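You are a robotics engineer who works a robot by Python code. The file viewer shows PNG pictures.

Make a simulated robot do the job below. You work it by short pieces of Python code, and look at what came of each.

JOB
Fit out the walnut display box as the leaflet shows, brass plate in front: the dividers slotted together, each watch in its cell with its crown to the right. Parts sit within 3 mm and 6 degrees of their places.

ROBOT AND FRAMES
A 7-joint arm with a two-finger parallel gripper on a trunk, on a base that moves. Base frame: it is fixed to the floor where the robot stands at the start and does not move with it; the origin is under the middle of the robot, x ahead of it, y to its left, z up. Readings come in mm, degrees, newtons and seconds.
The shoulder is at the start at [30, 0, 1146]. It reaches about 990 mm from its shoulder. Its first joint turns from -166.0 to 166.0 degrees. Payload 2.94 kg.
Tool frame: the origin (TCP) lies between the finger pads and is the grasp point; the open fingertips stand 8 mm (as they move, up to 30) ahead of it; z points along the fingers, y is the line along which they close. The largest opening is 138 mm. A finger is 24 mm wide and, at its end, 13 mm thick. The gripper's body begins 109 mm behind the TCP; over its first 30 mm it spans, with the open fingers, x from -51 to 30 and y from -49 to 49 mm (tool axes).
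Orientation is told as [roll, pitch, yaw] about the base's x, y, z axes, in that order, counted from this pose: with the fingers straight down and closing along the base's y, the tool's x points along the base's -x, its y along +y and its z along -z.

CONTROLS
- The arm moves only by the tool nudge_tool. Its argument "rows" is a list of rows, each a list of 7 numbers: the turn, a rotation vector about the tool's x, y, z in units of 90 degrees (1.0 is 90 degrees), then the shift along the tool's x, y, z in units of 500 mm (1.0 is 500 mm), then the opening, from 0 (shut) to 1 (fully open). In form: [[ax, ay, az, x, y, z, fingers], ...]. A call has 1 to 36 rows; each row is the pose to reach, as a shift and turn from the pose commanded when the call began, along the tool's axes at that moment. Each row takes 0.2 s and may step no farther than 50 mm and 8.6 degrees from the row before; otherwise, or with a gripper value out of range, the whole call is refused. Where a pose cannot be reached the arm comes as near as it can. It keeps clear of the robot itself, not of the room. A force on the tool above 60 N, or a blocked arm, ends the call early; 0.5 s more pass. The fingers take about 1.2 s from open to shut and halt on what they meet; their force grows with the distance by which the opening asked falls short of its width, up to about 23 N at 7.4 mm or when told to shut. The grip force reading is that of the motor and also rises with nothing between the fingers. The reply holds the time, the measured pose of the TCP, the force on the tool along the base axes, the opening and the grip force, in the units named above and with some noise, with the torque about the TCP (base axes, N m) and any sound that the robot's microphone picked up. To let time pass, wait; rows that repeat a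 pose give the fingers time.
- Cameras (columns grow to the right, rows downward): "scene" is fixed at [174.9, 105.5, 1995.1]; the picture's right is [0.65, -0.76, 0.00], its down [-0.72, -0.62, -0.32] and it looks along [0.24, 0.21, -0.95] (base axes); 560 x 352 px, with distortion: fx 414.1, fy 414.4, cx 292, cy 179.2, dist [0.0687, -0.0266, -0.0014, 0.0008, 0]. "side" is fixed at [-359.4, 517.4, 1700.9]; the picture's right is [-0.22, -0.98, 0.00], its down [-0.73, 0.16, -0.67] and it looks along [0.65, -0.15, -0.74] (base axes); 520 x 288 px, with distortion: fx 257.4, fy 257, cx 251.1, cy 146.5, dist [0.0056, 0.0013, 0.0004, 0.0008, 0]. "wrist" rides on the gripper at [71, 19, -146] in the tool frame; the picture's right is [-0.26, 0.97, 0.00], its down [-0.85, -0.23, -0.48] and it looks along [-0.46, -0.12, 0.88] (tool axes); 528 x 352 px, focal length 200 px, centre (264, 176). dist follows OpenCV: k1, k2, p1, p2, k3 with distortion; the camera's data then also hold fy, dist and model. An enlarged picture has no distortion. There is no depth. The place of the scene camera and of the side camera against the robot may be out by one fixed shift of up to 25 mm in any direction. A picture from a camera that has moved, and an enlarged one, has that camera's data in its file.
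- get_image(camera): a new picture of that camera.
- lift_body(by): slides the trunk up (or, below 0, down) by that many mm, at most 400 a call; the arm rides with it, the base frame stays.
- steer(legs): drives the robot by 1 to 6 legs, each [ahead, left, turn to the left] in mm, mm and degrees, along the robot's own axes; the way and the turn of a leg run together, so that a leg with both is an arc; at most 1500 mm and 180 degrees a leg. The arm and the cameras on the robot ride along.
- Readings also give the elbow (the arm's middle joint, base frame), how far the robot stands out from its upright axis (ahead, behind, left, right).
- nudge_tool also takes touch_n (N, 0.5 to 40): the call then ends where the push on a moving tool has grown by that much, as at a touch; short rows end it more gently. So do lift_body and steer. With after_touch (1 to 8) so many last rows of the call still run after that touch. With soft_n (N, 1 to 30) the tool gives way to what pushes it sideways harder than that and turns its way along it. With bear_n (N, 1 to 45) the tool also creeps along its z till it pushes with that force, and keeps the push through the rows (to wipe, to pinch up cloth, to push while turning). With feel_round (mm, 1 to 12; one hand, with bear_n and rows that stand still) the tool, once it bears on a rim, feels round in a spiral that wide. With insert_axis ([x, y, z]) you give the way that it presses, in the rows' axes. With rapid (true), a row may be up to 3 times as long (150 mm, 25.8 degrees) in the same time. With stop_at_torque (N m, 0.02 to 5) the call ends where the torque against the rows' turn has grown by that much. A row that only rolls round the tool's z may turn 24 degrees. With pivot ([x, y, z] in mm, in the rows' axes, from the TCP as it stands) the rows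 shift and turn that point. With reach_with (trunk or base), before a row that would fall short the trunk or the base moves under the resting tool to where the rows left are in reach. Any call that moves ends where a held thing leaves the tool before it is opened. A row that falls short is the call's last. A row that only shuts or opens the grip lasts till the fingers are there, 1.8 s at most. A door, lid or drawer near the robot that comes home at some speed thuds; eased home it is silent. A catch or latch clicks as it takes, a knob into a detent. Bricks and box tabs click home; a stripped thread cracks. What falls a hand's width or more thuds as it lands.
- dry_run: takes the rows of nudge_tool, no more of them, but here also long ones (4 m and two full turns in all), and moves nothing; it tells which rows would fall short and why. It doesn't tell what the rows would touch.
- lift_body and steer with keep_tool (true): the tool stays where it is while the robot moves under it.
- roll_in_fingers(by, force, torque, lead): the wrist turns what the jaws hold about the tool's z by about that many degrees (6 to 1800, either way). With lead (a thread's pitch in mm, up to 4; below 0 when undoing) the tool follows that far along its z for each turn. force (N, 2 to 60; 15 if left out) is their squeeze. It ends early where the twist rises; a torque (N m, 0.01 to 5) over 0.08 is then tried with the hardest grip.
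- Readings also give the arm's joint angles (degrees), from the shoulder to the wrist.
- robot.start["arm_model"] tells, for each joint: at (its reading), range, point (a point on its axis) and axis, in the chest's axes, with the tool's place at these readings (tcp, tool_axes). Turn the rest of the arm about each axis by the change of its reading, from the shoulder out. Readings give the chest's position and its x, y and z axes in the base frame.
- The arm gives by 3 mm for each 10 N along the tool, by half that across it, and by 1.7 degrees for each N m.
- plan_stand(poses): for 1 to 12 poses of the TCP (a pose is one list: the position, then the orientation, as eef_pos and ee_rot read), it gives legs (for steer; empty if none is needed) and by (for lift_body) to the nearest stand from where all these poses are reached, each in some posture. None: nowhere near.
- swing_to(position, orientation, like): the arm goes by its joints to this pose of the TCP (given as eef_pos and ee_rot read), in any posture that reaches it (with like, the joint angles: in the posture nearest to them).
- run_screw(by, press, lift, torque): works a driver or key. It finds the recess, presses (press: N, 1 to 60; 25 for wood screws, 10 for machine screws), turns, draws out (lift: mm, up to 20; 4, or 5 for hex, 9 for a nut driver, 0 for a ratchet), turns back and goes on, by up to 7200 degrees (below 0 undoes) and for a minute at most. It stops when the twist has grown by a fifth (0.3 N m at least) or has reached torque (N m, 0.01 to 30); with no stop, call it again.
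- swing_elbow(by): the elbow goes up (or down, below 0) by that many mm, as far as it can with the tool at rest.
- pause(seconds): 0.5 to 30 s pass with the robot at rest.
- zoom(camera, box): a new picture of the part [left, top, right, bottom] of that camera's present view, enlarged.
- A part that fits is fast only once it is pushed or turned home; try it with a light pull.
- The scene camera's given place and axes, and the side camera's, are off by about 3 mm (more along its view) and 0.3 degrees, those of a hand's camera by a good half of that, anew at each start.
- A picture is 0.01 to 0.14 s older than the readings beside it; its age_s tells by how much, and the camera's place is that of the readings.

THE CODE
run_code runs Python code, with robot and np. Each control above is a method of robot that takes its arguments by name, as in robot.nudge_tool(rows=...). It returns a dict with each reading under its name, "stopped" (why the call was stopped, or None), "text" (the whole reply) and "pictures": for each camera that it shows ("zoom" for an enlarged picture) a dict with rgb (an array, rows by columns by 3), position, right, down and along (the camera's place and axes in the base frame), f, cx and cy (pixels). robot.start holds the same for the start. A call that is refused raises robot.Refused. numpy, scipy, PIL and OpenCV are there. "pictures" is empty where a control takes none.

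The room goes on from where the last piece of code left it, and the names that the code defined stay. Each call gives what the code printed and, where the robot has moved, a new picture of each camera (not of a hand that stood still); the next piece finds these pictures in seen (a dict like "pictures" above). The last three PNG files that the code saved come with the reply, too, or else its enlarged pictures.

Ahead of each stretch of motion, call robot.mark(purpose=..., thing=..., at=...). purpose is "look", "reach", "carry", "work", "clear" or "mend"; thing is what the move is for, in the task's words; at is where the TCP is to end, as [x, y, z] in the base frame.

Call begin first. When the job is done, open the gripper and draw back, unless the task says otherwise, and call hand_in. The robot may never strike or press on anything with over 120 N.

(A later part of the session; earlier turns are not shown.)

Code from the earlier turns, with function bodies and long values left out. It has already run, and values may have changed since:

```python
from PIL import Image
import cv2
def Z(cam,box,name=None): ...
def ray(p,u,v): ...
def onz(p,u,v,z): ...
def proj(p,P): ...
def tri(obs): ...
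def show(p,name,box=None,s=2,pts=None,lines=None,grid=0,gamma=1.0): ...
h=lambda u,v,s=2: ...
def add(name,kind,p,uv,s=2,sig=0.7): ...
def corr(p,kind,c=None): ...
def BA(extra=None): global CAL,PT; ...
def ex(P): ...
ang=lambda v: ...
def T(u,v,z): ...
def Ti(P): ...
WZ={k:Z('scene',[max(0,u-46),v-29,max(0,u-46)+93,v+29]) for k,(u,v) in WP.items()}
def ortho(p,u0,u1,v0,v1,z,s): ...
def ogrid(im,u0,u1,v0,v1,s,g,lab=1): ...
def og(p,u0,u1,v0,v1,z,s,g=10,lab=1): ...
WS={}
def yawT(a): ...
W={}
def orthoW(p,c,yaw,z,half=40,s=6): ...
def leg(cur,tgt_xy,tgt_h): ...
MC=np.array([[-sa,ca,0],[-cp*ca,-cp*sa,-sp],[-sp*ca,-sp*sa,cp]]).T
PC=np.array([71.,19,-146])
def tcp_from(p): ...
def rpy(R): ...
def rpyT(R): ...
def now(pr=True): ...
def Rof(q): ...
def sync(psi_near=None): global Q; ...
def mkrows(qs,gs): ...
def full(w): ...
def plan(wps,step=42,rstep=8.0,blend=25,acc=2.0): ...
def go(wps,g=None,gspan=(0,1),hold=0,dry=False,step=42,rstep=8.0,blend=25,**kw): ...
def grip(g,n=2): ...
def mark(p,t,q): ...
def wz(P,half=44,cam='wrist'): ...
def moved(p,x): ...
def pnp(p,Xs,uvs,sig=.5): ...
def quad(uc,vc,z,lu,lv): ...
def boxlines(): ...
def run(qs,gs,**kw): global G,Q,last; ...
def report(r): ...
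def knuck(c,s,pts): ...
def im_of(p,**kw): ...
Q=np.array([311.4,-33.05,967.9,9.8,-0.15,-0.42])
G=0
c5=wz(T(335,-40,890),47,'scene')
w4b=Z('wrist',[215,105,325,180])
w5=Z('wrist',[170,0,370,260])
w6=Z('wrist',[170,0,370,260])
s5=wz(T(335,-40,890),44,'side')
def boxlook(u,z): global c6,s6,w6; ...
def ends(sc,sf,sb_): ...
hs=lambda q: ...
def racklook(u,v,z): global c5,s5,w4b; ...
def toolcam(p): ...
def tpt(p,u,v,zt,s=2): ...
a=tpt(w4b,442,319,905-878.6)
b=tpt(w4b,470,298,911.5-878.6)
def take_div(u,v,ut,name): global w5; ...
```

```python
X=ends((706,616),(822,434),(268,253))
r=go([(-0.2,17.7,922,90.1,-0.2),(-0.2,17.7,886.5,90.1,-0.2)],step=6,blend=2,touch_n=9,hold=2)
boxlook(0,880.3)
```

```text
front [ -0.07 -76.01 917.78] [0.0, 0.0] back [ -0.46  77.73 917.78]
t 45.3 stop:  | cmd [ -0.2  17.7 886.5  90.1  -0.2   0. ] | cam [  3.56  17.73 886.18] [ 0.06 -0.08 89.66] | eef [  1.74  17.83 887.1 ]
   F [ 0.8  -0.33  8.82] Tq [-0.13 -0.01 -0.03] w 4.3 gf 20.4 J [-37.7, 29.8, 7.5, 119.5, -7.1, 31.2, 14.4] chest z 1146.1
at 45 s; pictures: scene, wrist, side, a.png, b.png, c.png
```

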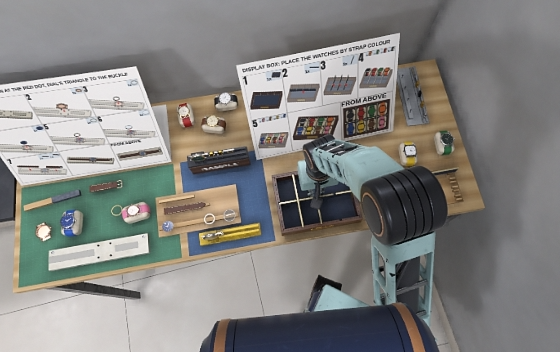

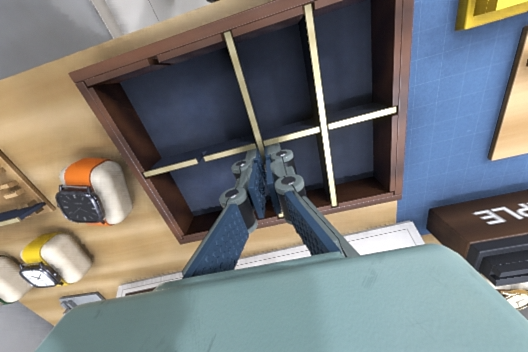

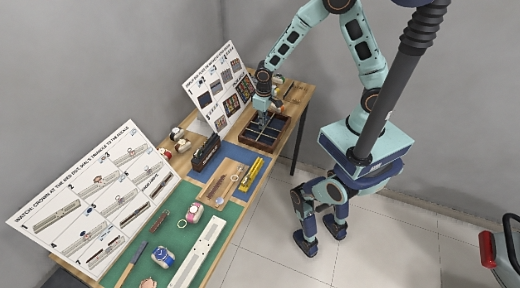

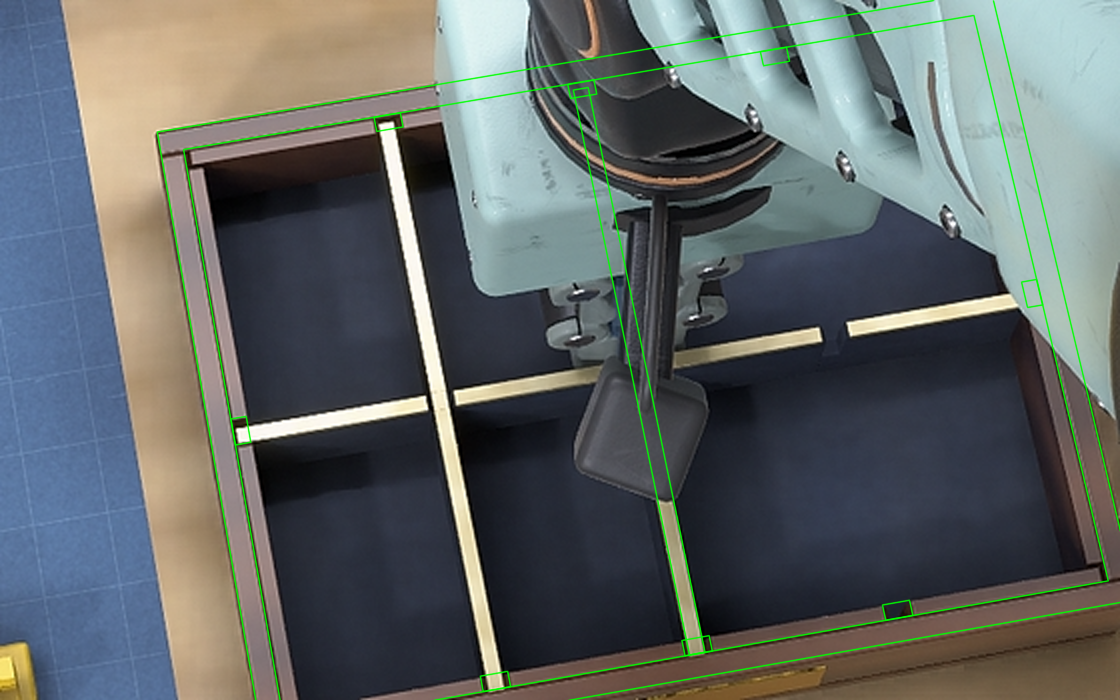

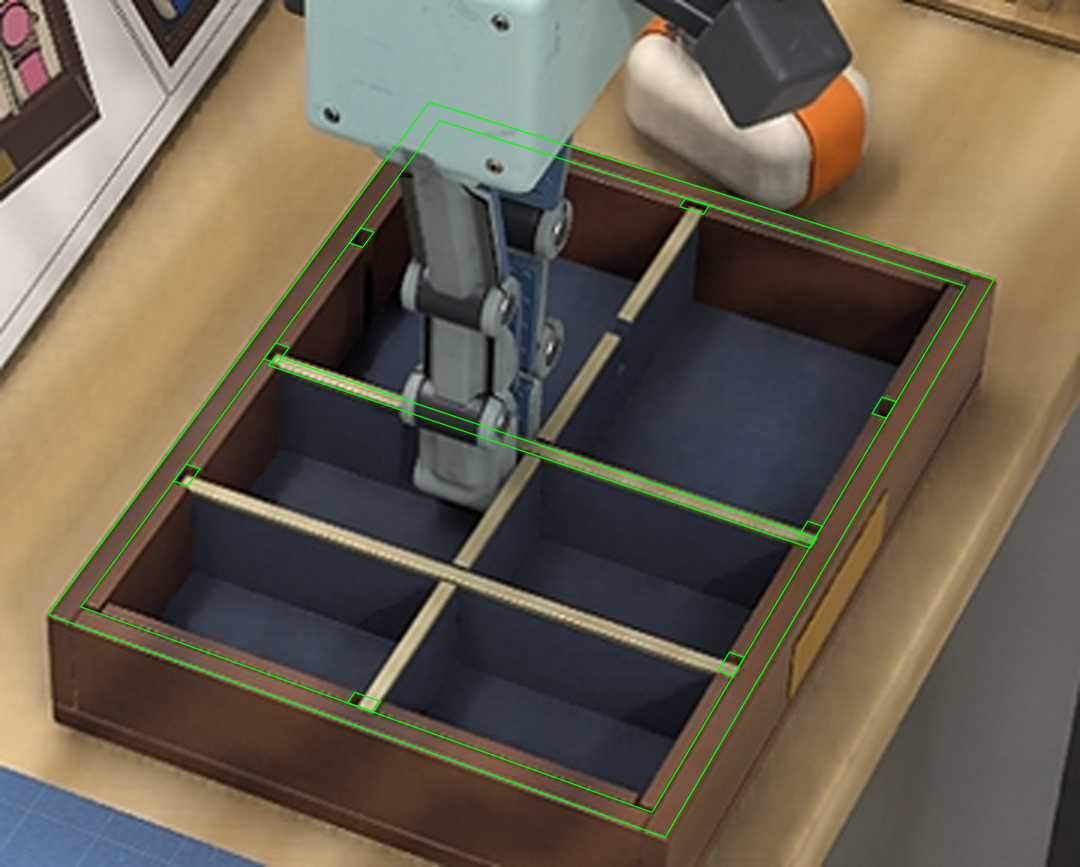

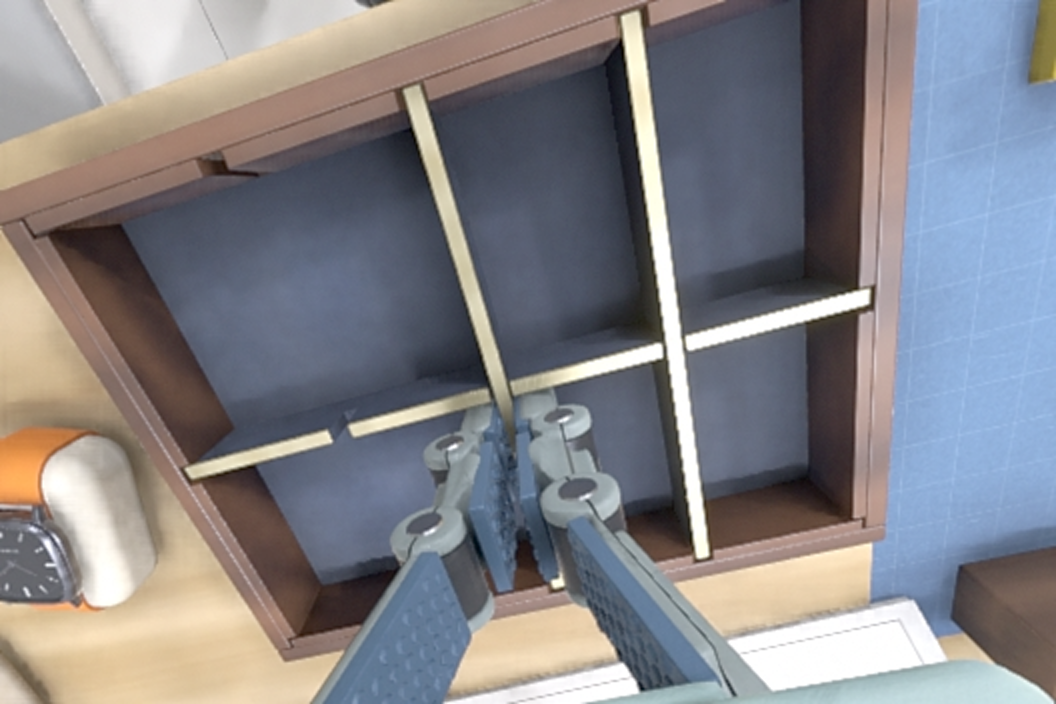

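```python
mark('clear','second short divider',(Q[0],Q[1],950))
run([Q+[0,0,1.5,0,0,0],Q+[0,0,2.5,0,0,0]],[14,14])
mark('reach','third short divider',(354,14,889))
go([(Q[0],Q[1],955,Q[3]),(354,14.3,955,0.2),(354,14.3,911,0.2)],step=42,blend=22)
racklook(353.4,12.2,911)
```

```text
t 45.8 stop:  | cmd [ -0.2  17.7 889.   90.1  -0.2   0. ] | cam [  3.21  17.68 884.88] [ 0.09  0.15 89.75] | eef [  2.48  16.76 886.4 ]
   F [ 0.42  0.6  -0.5 ] Tq [-0.04  0.02  0.02] w 14.1 gf 0.1 J [-37.7, 29.9, 7.5, 119.6, -7.1, 31.0, 14.4] chest z 1145.8
t 49.4 stop:  | cmd [354.   14.3 911.    0.2   0.    0. ] | cam [356.81  12.67 907.17] [ 0.02  0.1  -0.02] | eef [356.62  13.55 907.4 ]
   F [-0.59 -0.22 -0.3 ] Tq [ 0.01 -0.01  0.  ] w 14.1 gf 0.2 J [-12.1, 37.6, -16.1, 101.1, 14.3, 43.3, 42.7] chest z 1146.6
at 49 s; pictures: scene, wrist, side, b.png, a.png
```

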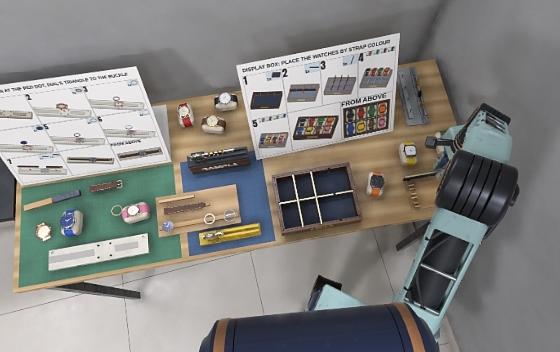

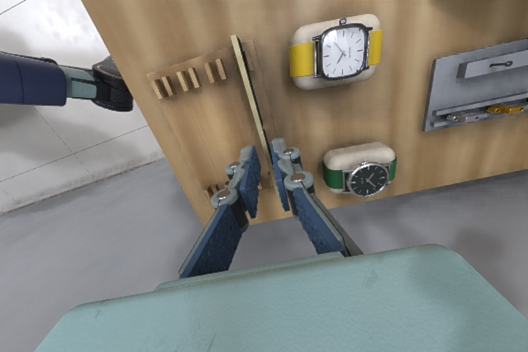

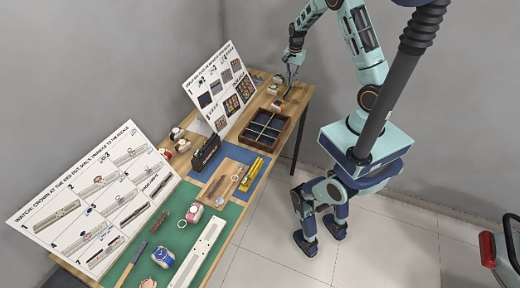

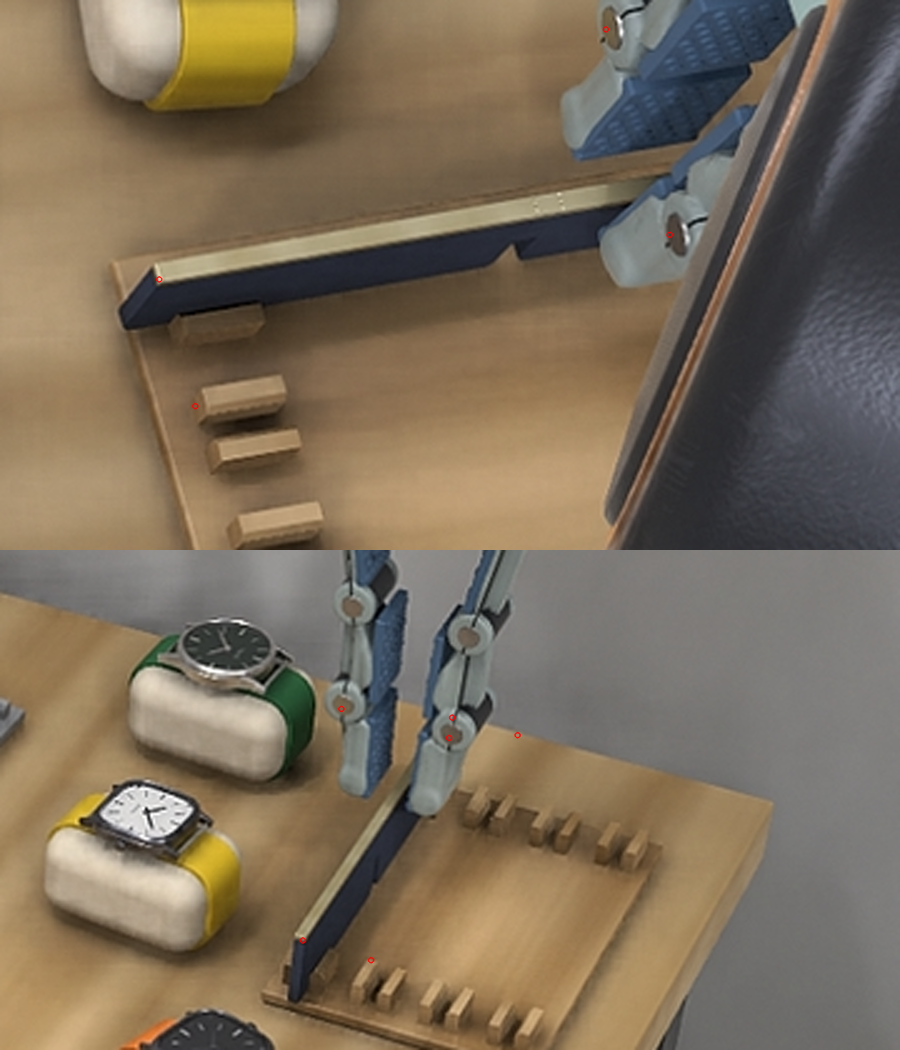

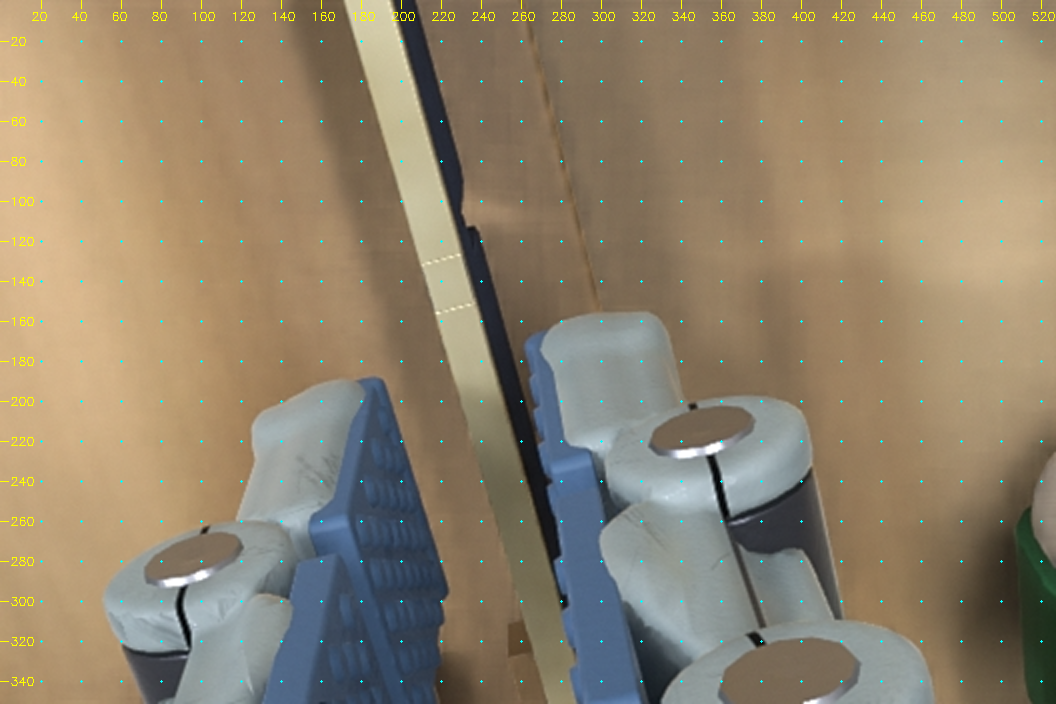

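```python
b=tpt(w4b,448,284,912.3-878.6);print(b)
wy=Z('wrist',[280,10,400,92]);wg=Z('wrist',[315,135,405,200])
take_div(354+(17.9-b[0]),14.3+(b[1]-1.8),51.2,'third short divider')
boxlook(51.7,917.3)
```

```text
[18.9  2.6 33.7]
t 50.7 stop:  | cmd [353.   15.1 888.5   0.2   0.    0. ] | cam [355.    14.81 885.47] [ 0.01  0.02 -0.09] | eef [354.66  14.54 885.4 ]
   F [ 0.77 -0.15 -0.3 ] Tq [ 0.01 -0.    0.  ] w 14.1 gf 0.1 J [-11.9, 39.9, -15.3, 101.4, 15.1, 40.7, 42.4] chest z 1146.6
t 51.6 stop:  | cmd [353.   15.1 888.5   0.2   0.    0. ] | cam [355.07  14.79 885.37] [-0.01  0.02 -0.13] | eef [354.66  14.54 885.3 ]
   F [-0.24 -0.3   0.18] Tq [-0.01  0.   -0.03] w 3.9 gf 21.2 J [-11.9, 40.0, -15.3, 101.4, 15.1, 40.7, 42.4] chest z 1146.6
t 55.8 stop:  | cmd [ 51.2  18.6 926.   90.1   0.    0. ] | cam [ 54.51  18.36 923.3 ] [ 0.51  0.03 89.74] | eef [ 53.1   19.45 924.6 ]
   F [ 0.19 -0.23 -0.3 ] Tq [0.04 0.02 0.01] w 3.9 gf 21.0 J [-30.8, 24.6, 6.9, 119.7, -4.1, 35.9, 4.6] chest z 1146.6
at 56 s; pictures: scene, wrist, side, a.png, b.png, c.png
```

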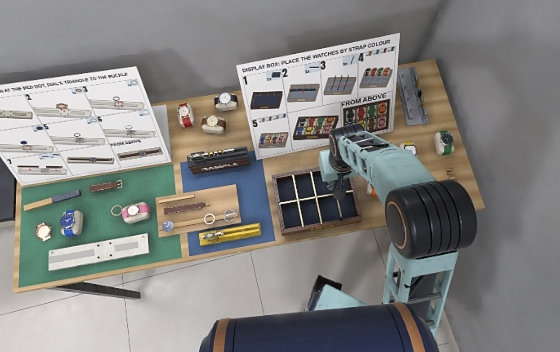

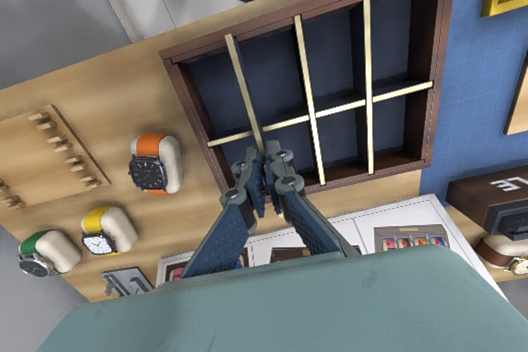

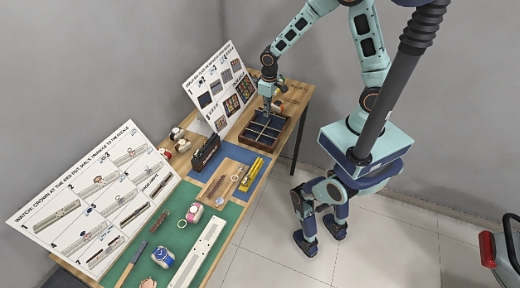

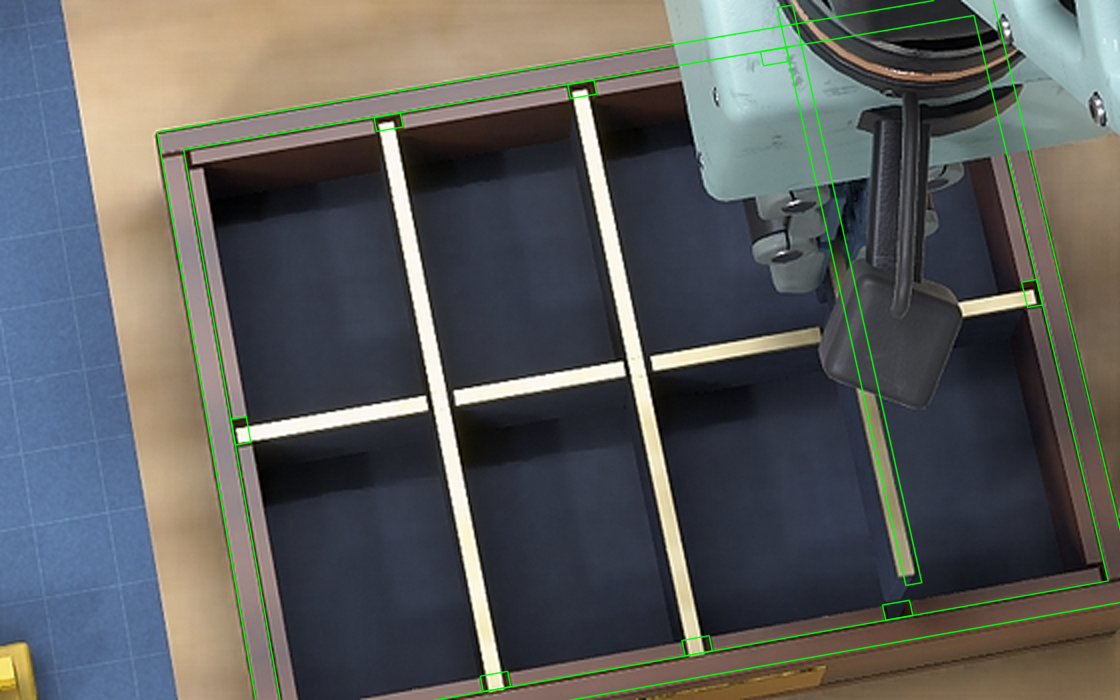

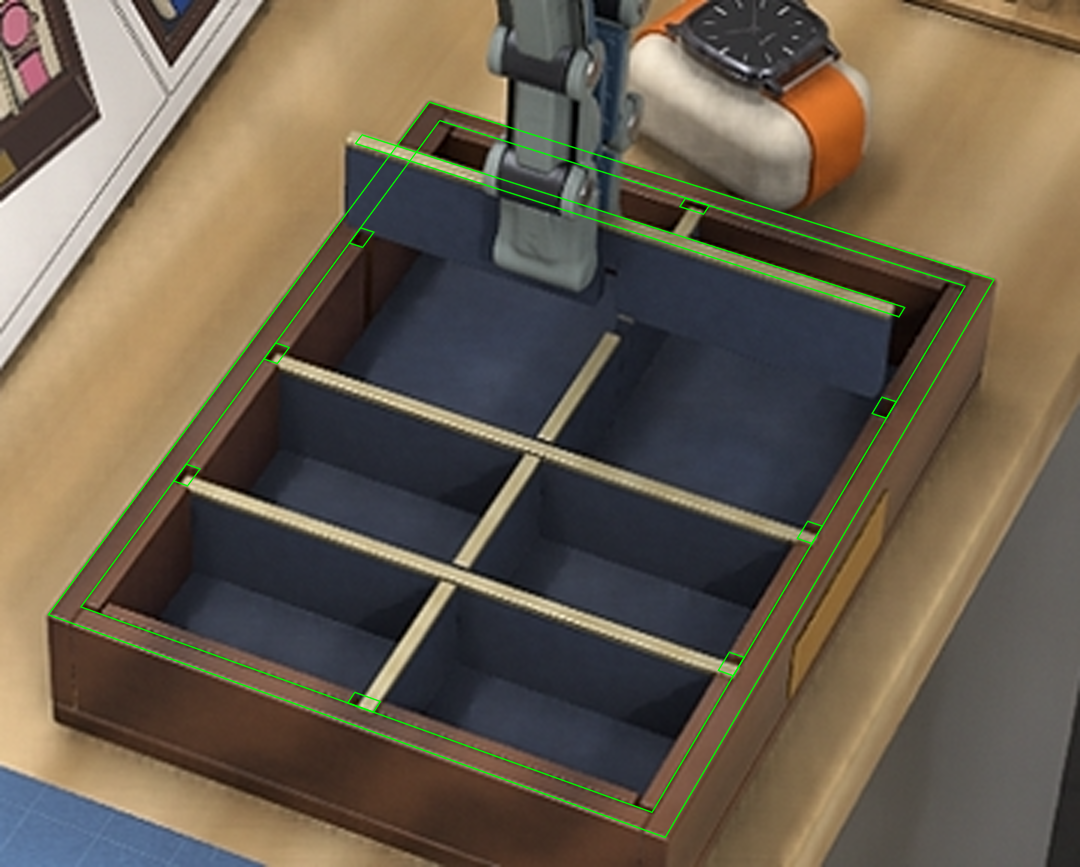

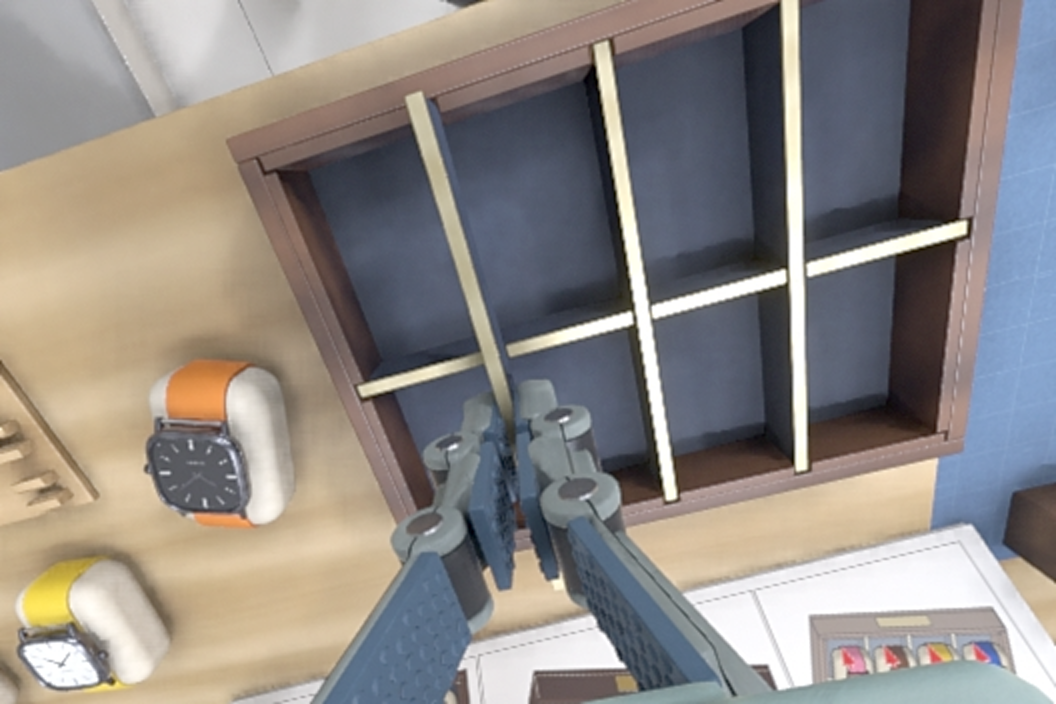

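```python
X=Ti(ends((906,575),(893,309),(350,138)))
wo=Z('wrist',[105,120,205,200])
du=51.5-X[0];dv=-77.1-X[1]+0.2;print(du,dv)
r=go([(51.2+du,18.6+dv,923,90.2,-0.2),(51.2+du,18.6+dv,886.5,90.2,-0.2)],step=6,blend=1,touch_n=9,hold=2)
boxlook(51.7,880.3)
```

```text
front [ 50.17 -75.01 918.69] [0.1, 0.1] back [ 49.47  78.38 918.69]
1.327930331770638 -1.8885807881491161
t 58.2 stop:  | cmd [ 52.53  16.71 886.5   90.2   -0.2    0.  ] | cam [ 55.33  17.4  886.28] [-0.07 -0.05 89.66] | eef [ 53.83  17.59 886.4 ]
   F [0.52 0.41 5.48] Tq [-0.05 -0.03  0.  ] w 3.9 gf 20.9 J [-32.0, 29.3, 5.8, 120.5, -5.7, 30.5, 6.2] chest z 1146.6
at 58 s; pictures: scene, wrist, side, a.png, b.png, c.png
```

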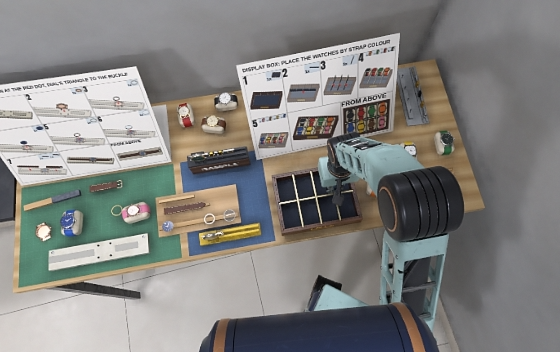

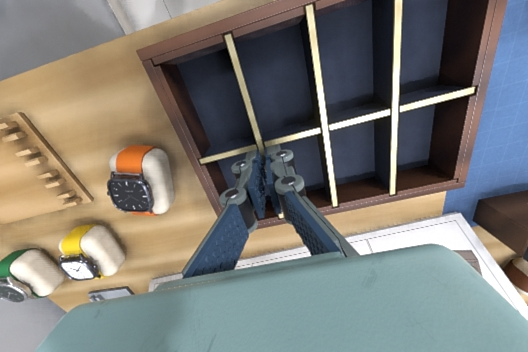

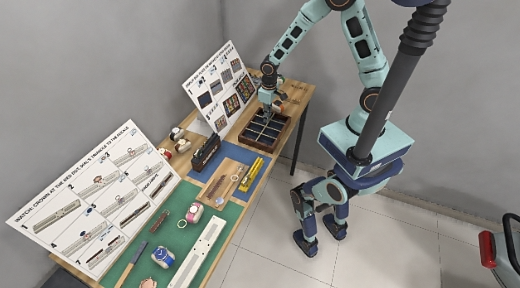

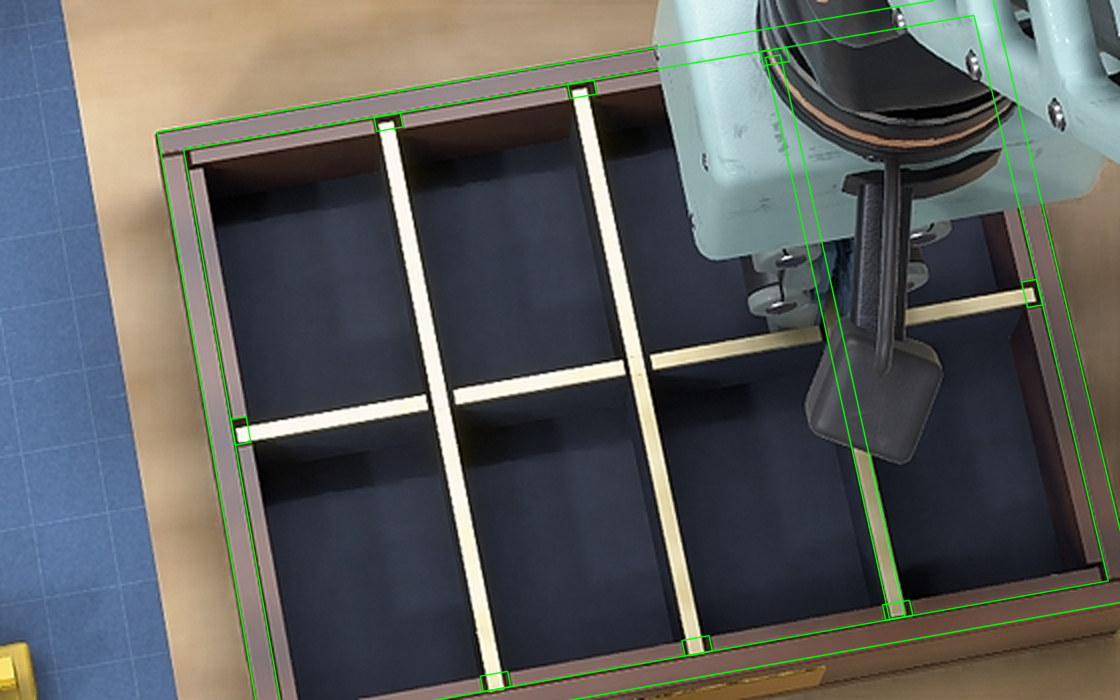

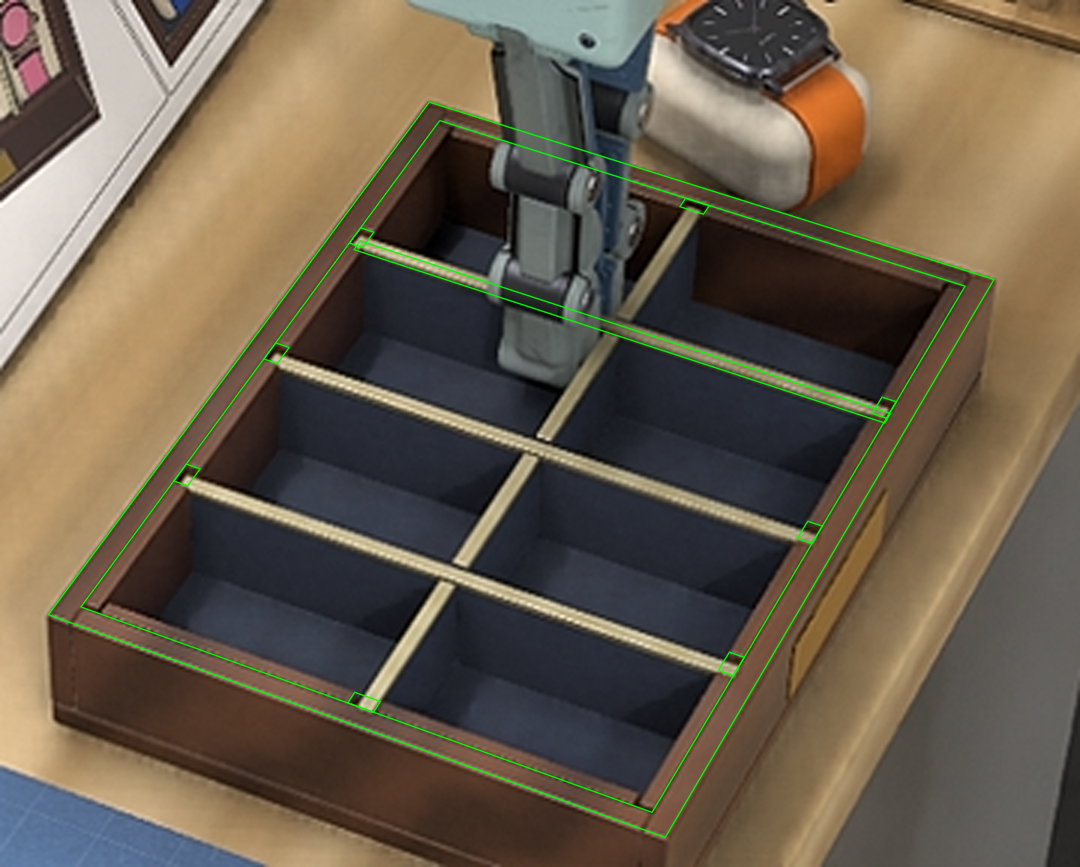

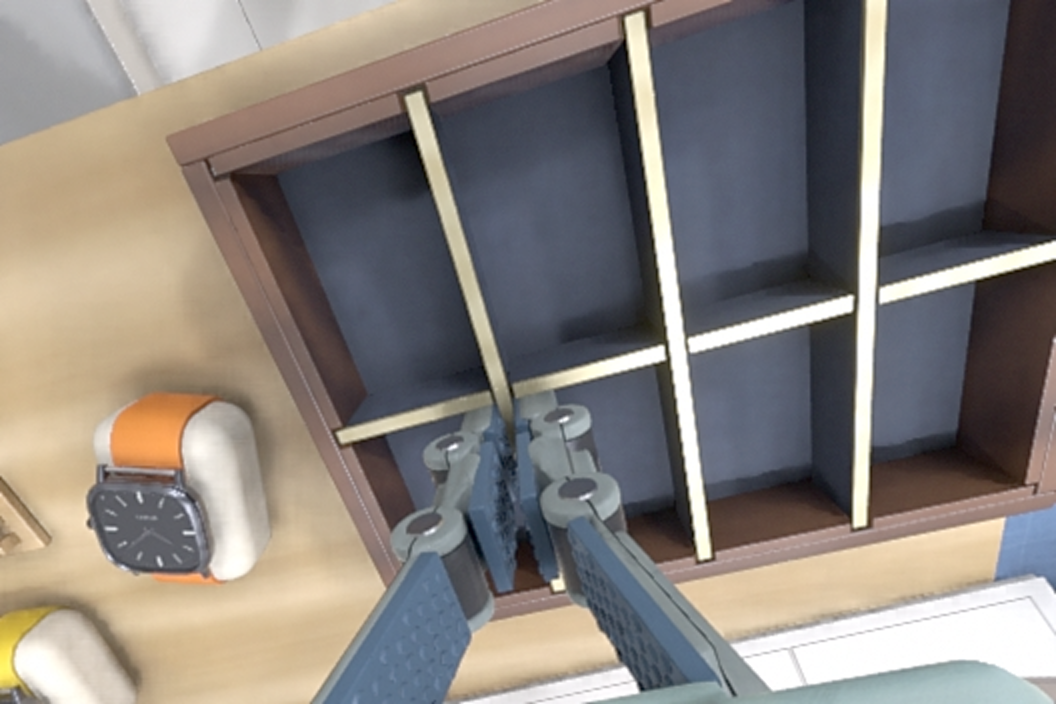

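```python
def wpt(c,x,y,z):
    a=np.radians(c[2]);return T(c[0]+x*np.cos(a)-y*np.sin(a),c[1]+x*np.sin(a)+y*np.cos(a),z)
def prof(c,x,hl,z0,z1,r):
    P=[]
    for cy,cz,a0 in((hl-r,z1-r,0),(-hl+r,z1-r,90),(-hl+r,z0+r,180),(hl-r,z0+r,270)):
        for a in np.radians(np.linspace(a0,a0+90,8)): P.append(wpt(c,x,cy+r*np.cos(a),cz+r*np.sin(a)))
    return P+[P[0]]
def wlines(c,zb=845):
    return [prof(c,sx*11,34.5,zb,zb+36,13) for sx in(-1,1)]+[[wpt(c,-11,sy*20,zb+40),wpt(c,11,sy*20,zb+40)] for sy in(-1,1)]+[[wpt(c,sx*22,-20,zb+z),wpt(c,sx*22,20,zb+z)] for sx in(-1,1) for z in(10,25)]
def crop(p,P,half,s,**kw):
    q=proj(p,P)[0].astype(int);H,Wd=p['rgb'].shape[:2];l=int(np.clip(q[0]-half,0,Wd-2*half));t=int(np.clip(q[1]-half,0,H-2*half))
    return im_of(p,box=[l,t,l+2*half,t+2*half],s=s,**kw)
for nm,k in(('a.png','orange'),('b.png','black')):
    c=W[k];P=T(c[0],c[1],870)
    Image.fromarray(np.hstack([crop(corr(WZ[k],'scene'),P,100,3.5,lines=wlines(c)),crop(corr(WS[k],'side'),P,70,5,lines=wlines(c))])).save(nm)
Image.fromarray(np.vstack([im_of(wg,gamma=.7,s=1.6),im_of(wo,gamma=.7,s=1.6)])).save('c.png')
```

```text
at 58 s; pictures: a.png, b.png, c.png
```

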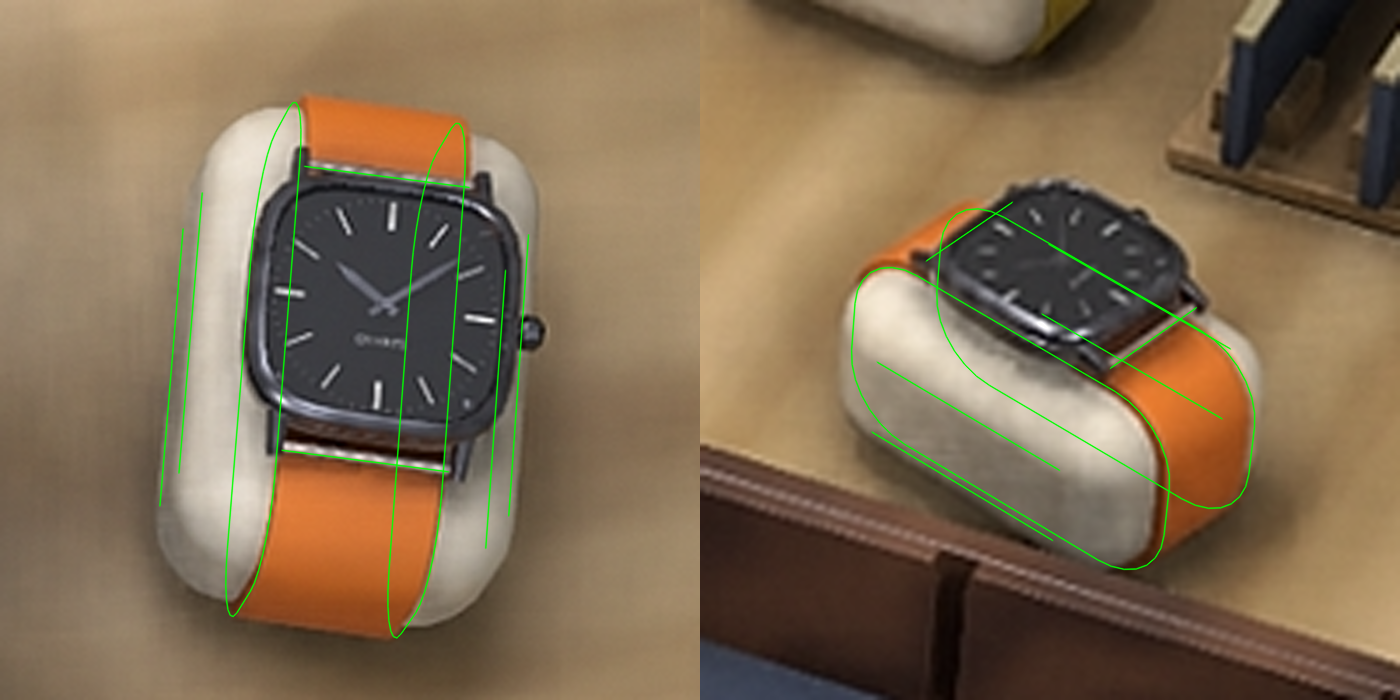

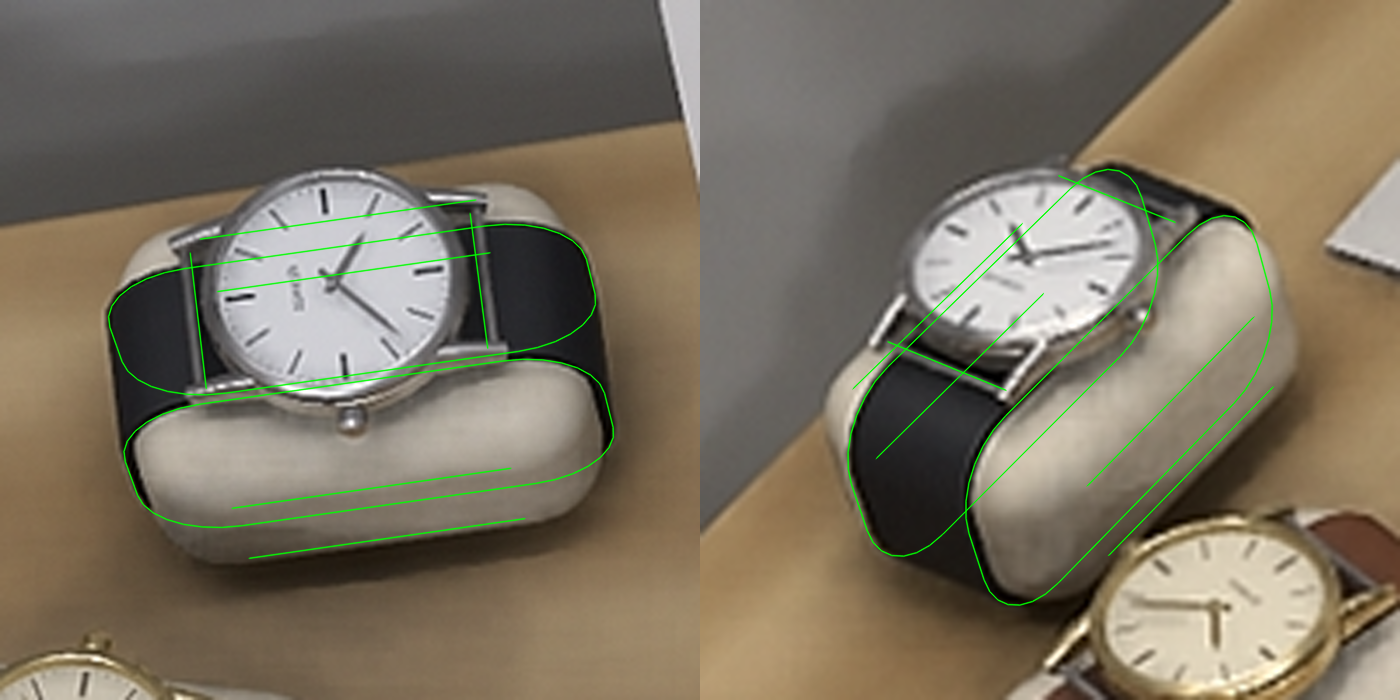

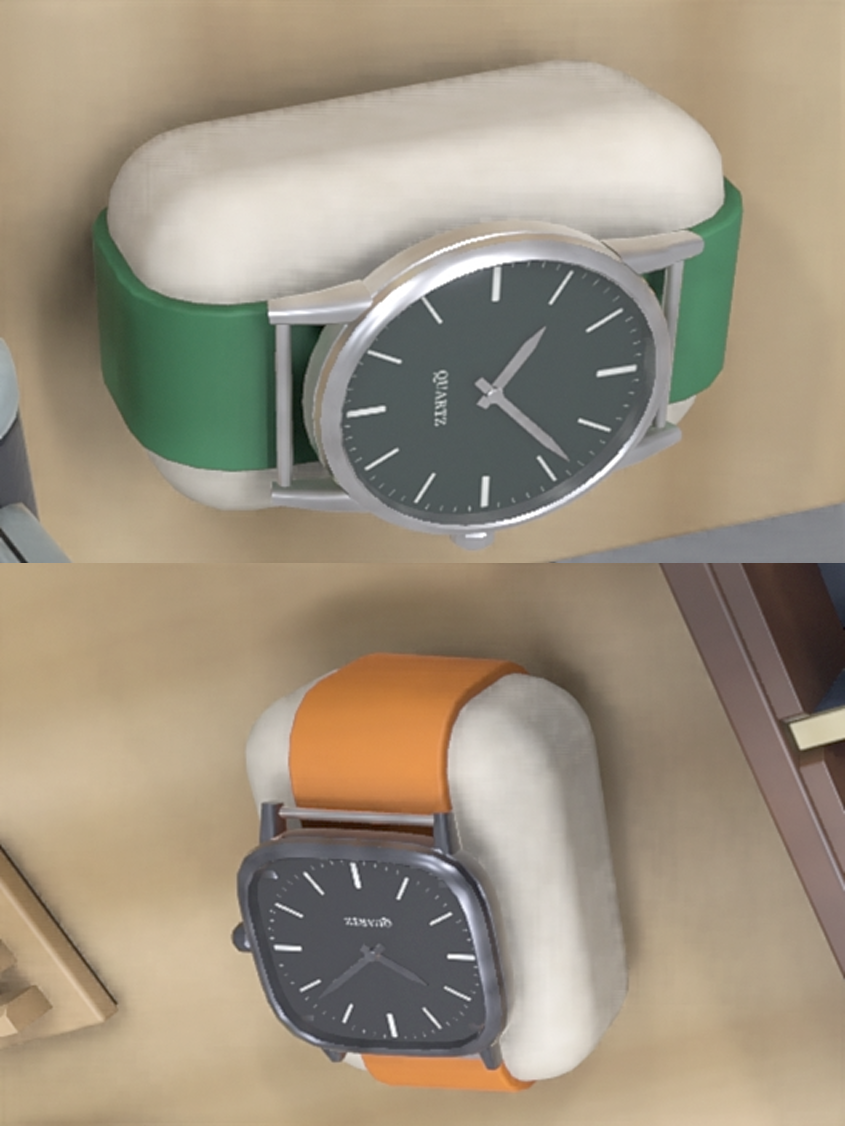

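```python
Q[2]+=2.5
mark('clear','third short divider',(Q[0],Q[1],950))
run([Q+[0,0,1,0,0,0],Q+[0,0,2,0,0,0]],[14,14])
c=W['orange']
mark('reach','orange watch',(c[0],c[1],913))
go([(Q[0],Q[1],955,Q[3]),(c[0],c[1]+1,955,c[2]),(c[0],c[1]+1,920,c[2])],g=54,gspan=(.2,.6),step=42,rstep=8.4,blend=18)
def TP(x,y,z,q=None):
    q=Q if q is None else q
    return T(*q[:3])+Rof(q)@np.array([x,y,z])
def toolortho(p,zt,half=45,s=10):
    n=int(2*half*s);a,b=np.meshgrid(-half+(np.arange(n)+.5)/s,half-(np.arange(n)+.5)/s)
    P=np.stack([b+TX0,a+TY0,np.full_like(a,zt)],-1).reshape(-1,3)
    q=proj(toolcam(p),P).reshape(n,n,2).astype(np.float32)
    im=cv2.remap(p['rgb'],q[...,0],q[...,1],cv2.INTER_CUBIC)
    for t in range(-half//2*2,half,2):
        X=int((t+half)*s);col=(255,0,0) if t%10 else (0,255,255)
        cv2.circle(im,(X,n//2),1,col,-1);cv2.circle(im,(n//2,X),1,col,-1)
    return im   # up = tool +x, right = tool +y
TX0,TY0=0.4,1.45
def watchlook(c,zd=890,zb=845):
    global c5,s5,w4b
    qq=Q.copy();qq[:2]=c[:2]
    P=[TP(sx*14.9,sg*(G/2+13.5),-8.6,qq) for sg in(-1,1) for sx in(-1,1)]+[T(c[0],c[1],zd)]
    X=T(c[0],c[1],zd+10)
    c5=wz(X,47,'scene');s5=wz(X,44,'side')
    Image.fromarray(np.hstack([crop(corr(c5,'scene'),X,140,2.5,pts=P),crop(corr(s5,'side'),X,100,3.5,pts=P)])).save('b.png')
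    w4b=Z('wrist',[190,108,340,208]);Image.fromarray(toolortho(w4b,Q[2]-zd)).save('a.png')
watchlook(c)
```

```text
t 59.0 stop:  | cmd [ 52.53  16.71 891.    90.2   -0.2    0.  ] | cam [ 55.84  15.7  885.95] [-0.01  0.04 89.71] | eef [ 55.16  17.38 885.7 ]
   F [0.34 0.53 0.1 ] Tq [-0.01  0.   -0.01] w 14.2 gf 0.1 J [-31.9, 29.3, 5.8, 120.7, -5.8, 30.3, 6.0] chest z 1146.5
t 62.8 stop:  | cmd [174.44  12.89 920.   -18.     0.     0.  ] | cam [177.16  13.04 912.41] [ -0.07   0.34 -18.38] | eef [176.68  12.18 915.2 ]
   F [0.17 0.27 0.4 ] Tq [-0.02 -0.01  0.  ] w 53.4 gf 0.0 J [-34.1, 27.7, -16.7, 118.0, 13.6, 36.1, 80.5] chest z 1146.6
at 63 s; pictures: scene, wrist, side, b.png, a.png
```

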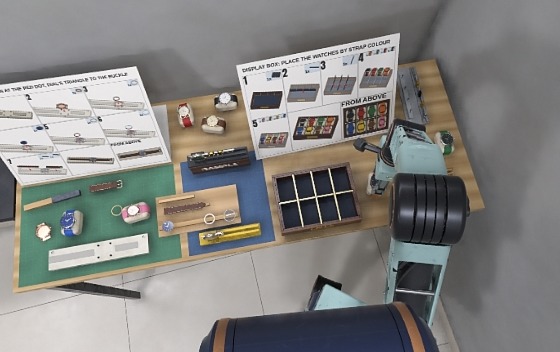

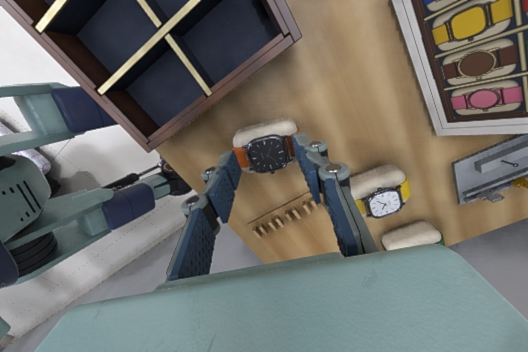

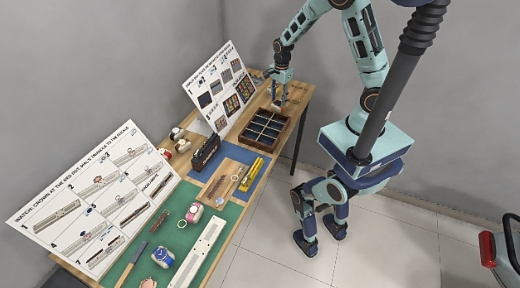

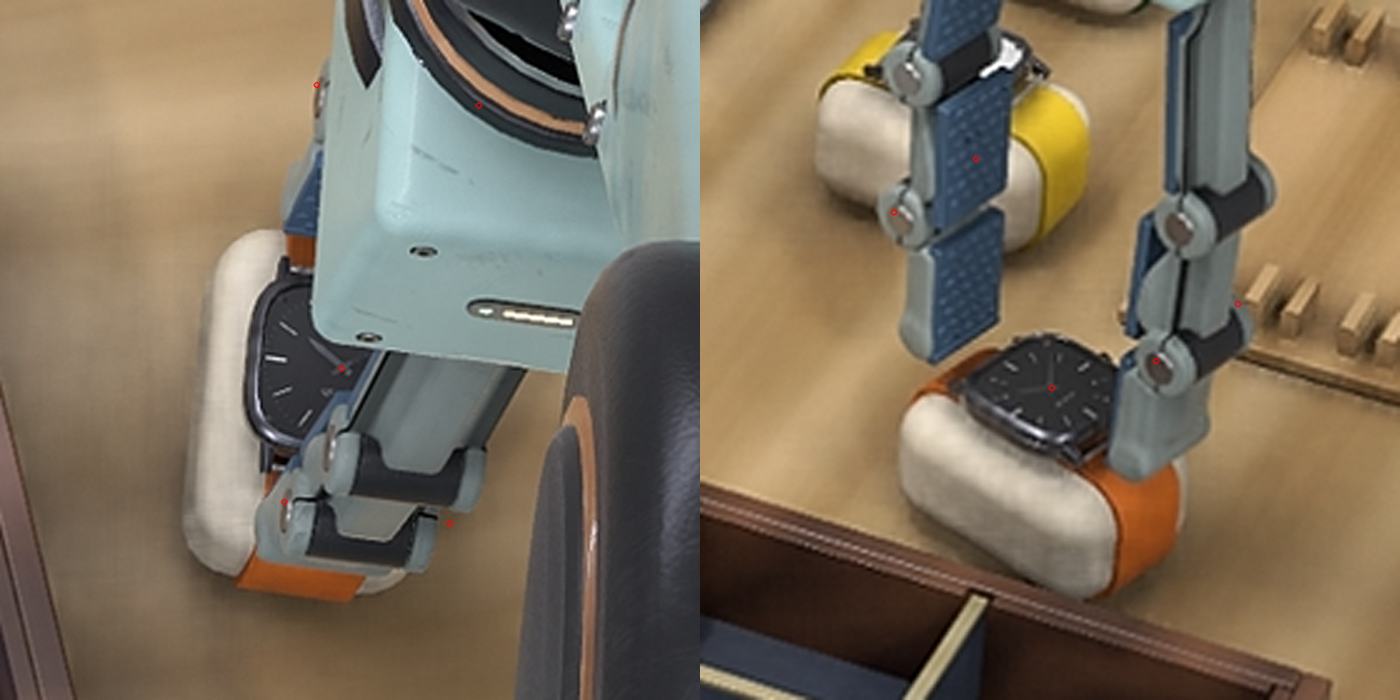

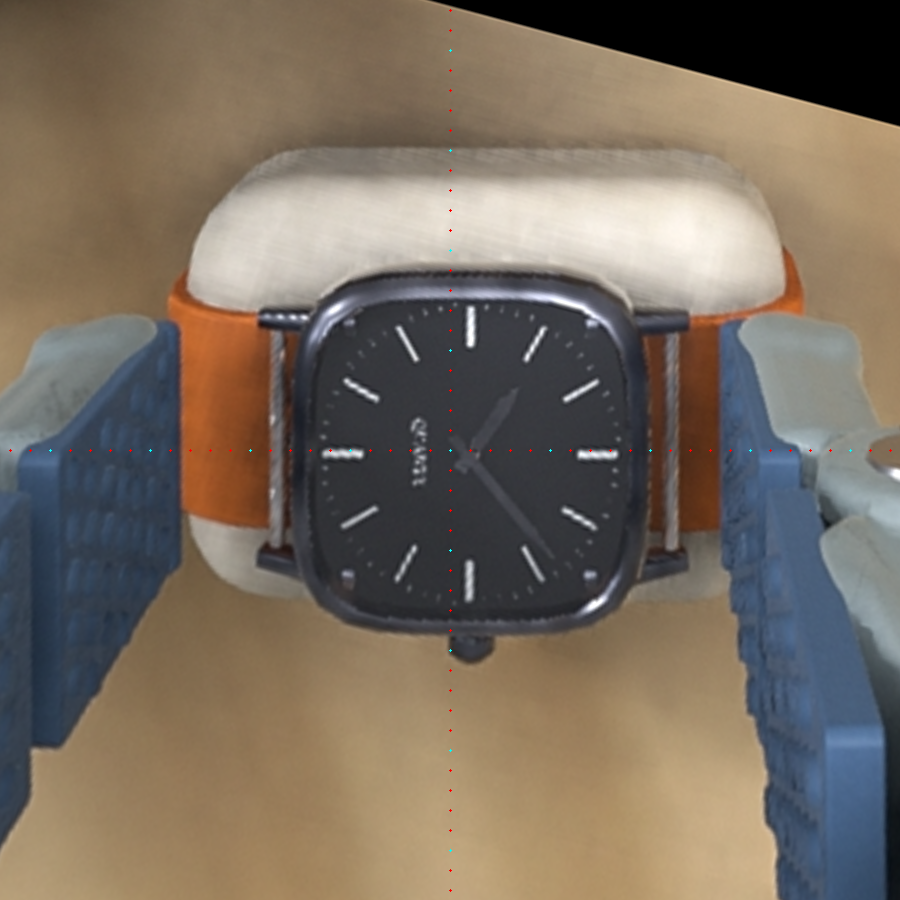

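```python
def toff(x,y,dz=0,dpsi=0):
    q=Q.copy();q[:2]=Ti(TP(x,y,0))[:2];q[2]+=dz;q[3]+=dpsi;return q
go([toff(-0.6,2.0,-7)],step=5,touch_n=3)
run([Q.copy()]*4,[44,34,24,24])
w4b=Z('wrist',[190,108,340,208]);Image.fromarray(toolortho(w4b,22)).save('a.png')
s5=wz(T(c[0],c[1],890),44,'side');Image.fromarray(crop(corr(s5,'side'),T(c[0],c[1],890),70,6)).save('b.png')
```

```text
t 64.0 stop:  | cmd [175.63  14.61 913.   -18.     0.     0.  ] | cam [179.89  14.47 907.98] [  0.06   0.24 -18.36] | eef [178.2  13.8 907.6]
   F [-0.67 -0.93  0.4 ] Tq [0.02 0.03 0.  ] w 53.4 gf 0.0 J [-33.7, 28.6, -16.4, 117.7, 13.9, 35.5, 80.1] chest z 1146.6
t 65.4 stop:  | cmd [175.63  14.61 913.   -18.     0.     0.  ] | cam [179.87  14.53 907.96] [  0.09   0.26 -18.37] | eef [178.2  13.8 907.6]
   F [ 0.07 -0.02  0.03] Tq [-0.01 -0.02  0.  ] w 43.3 gf 19.8 J [-33.7, 28.6, -16.4, 117.7, 13.9, 35.5, 80.0] chest z 1146.6
at 65 s; pictures: scene, wrist, side, a.png, b.png
```

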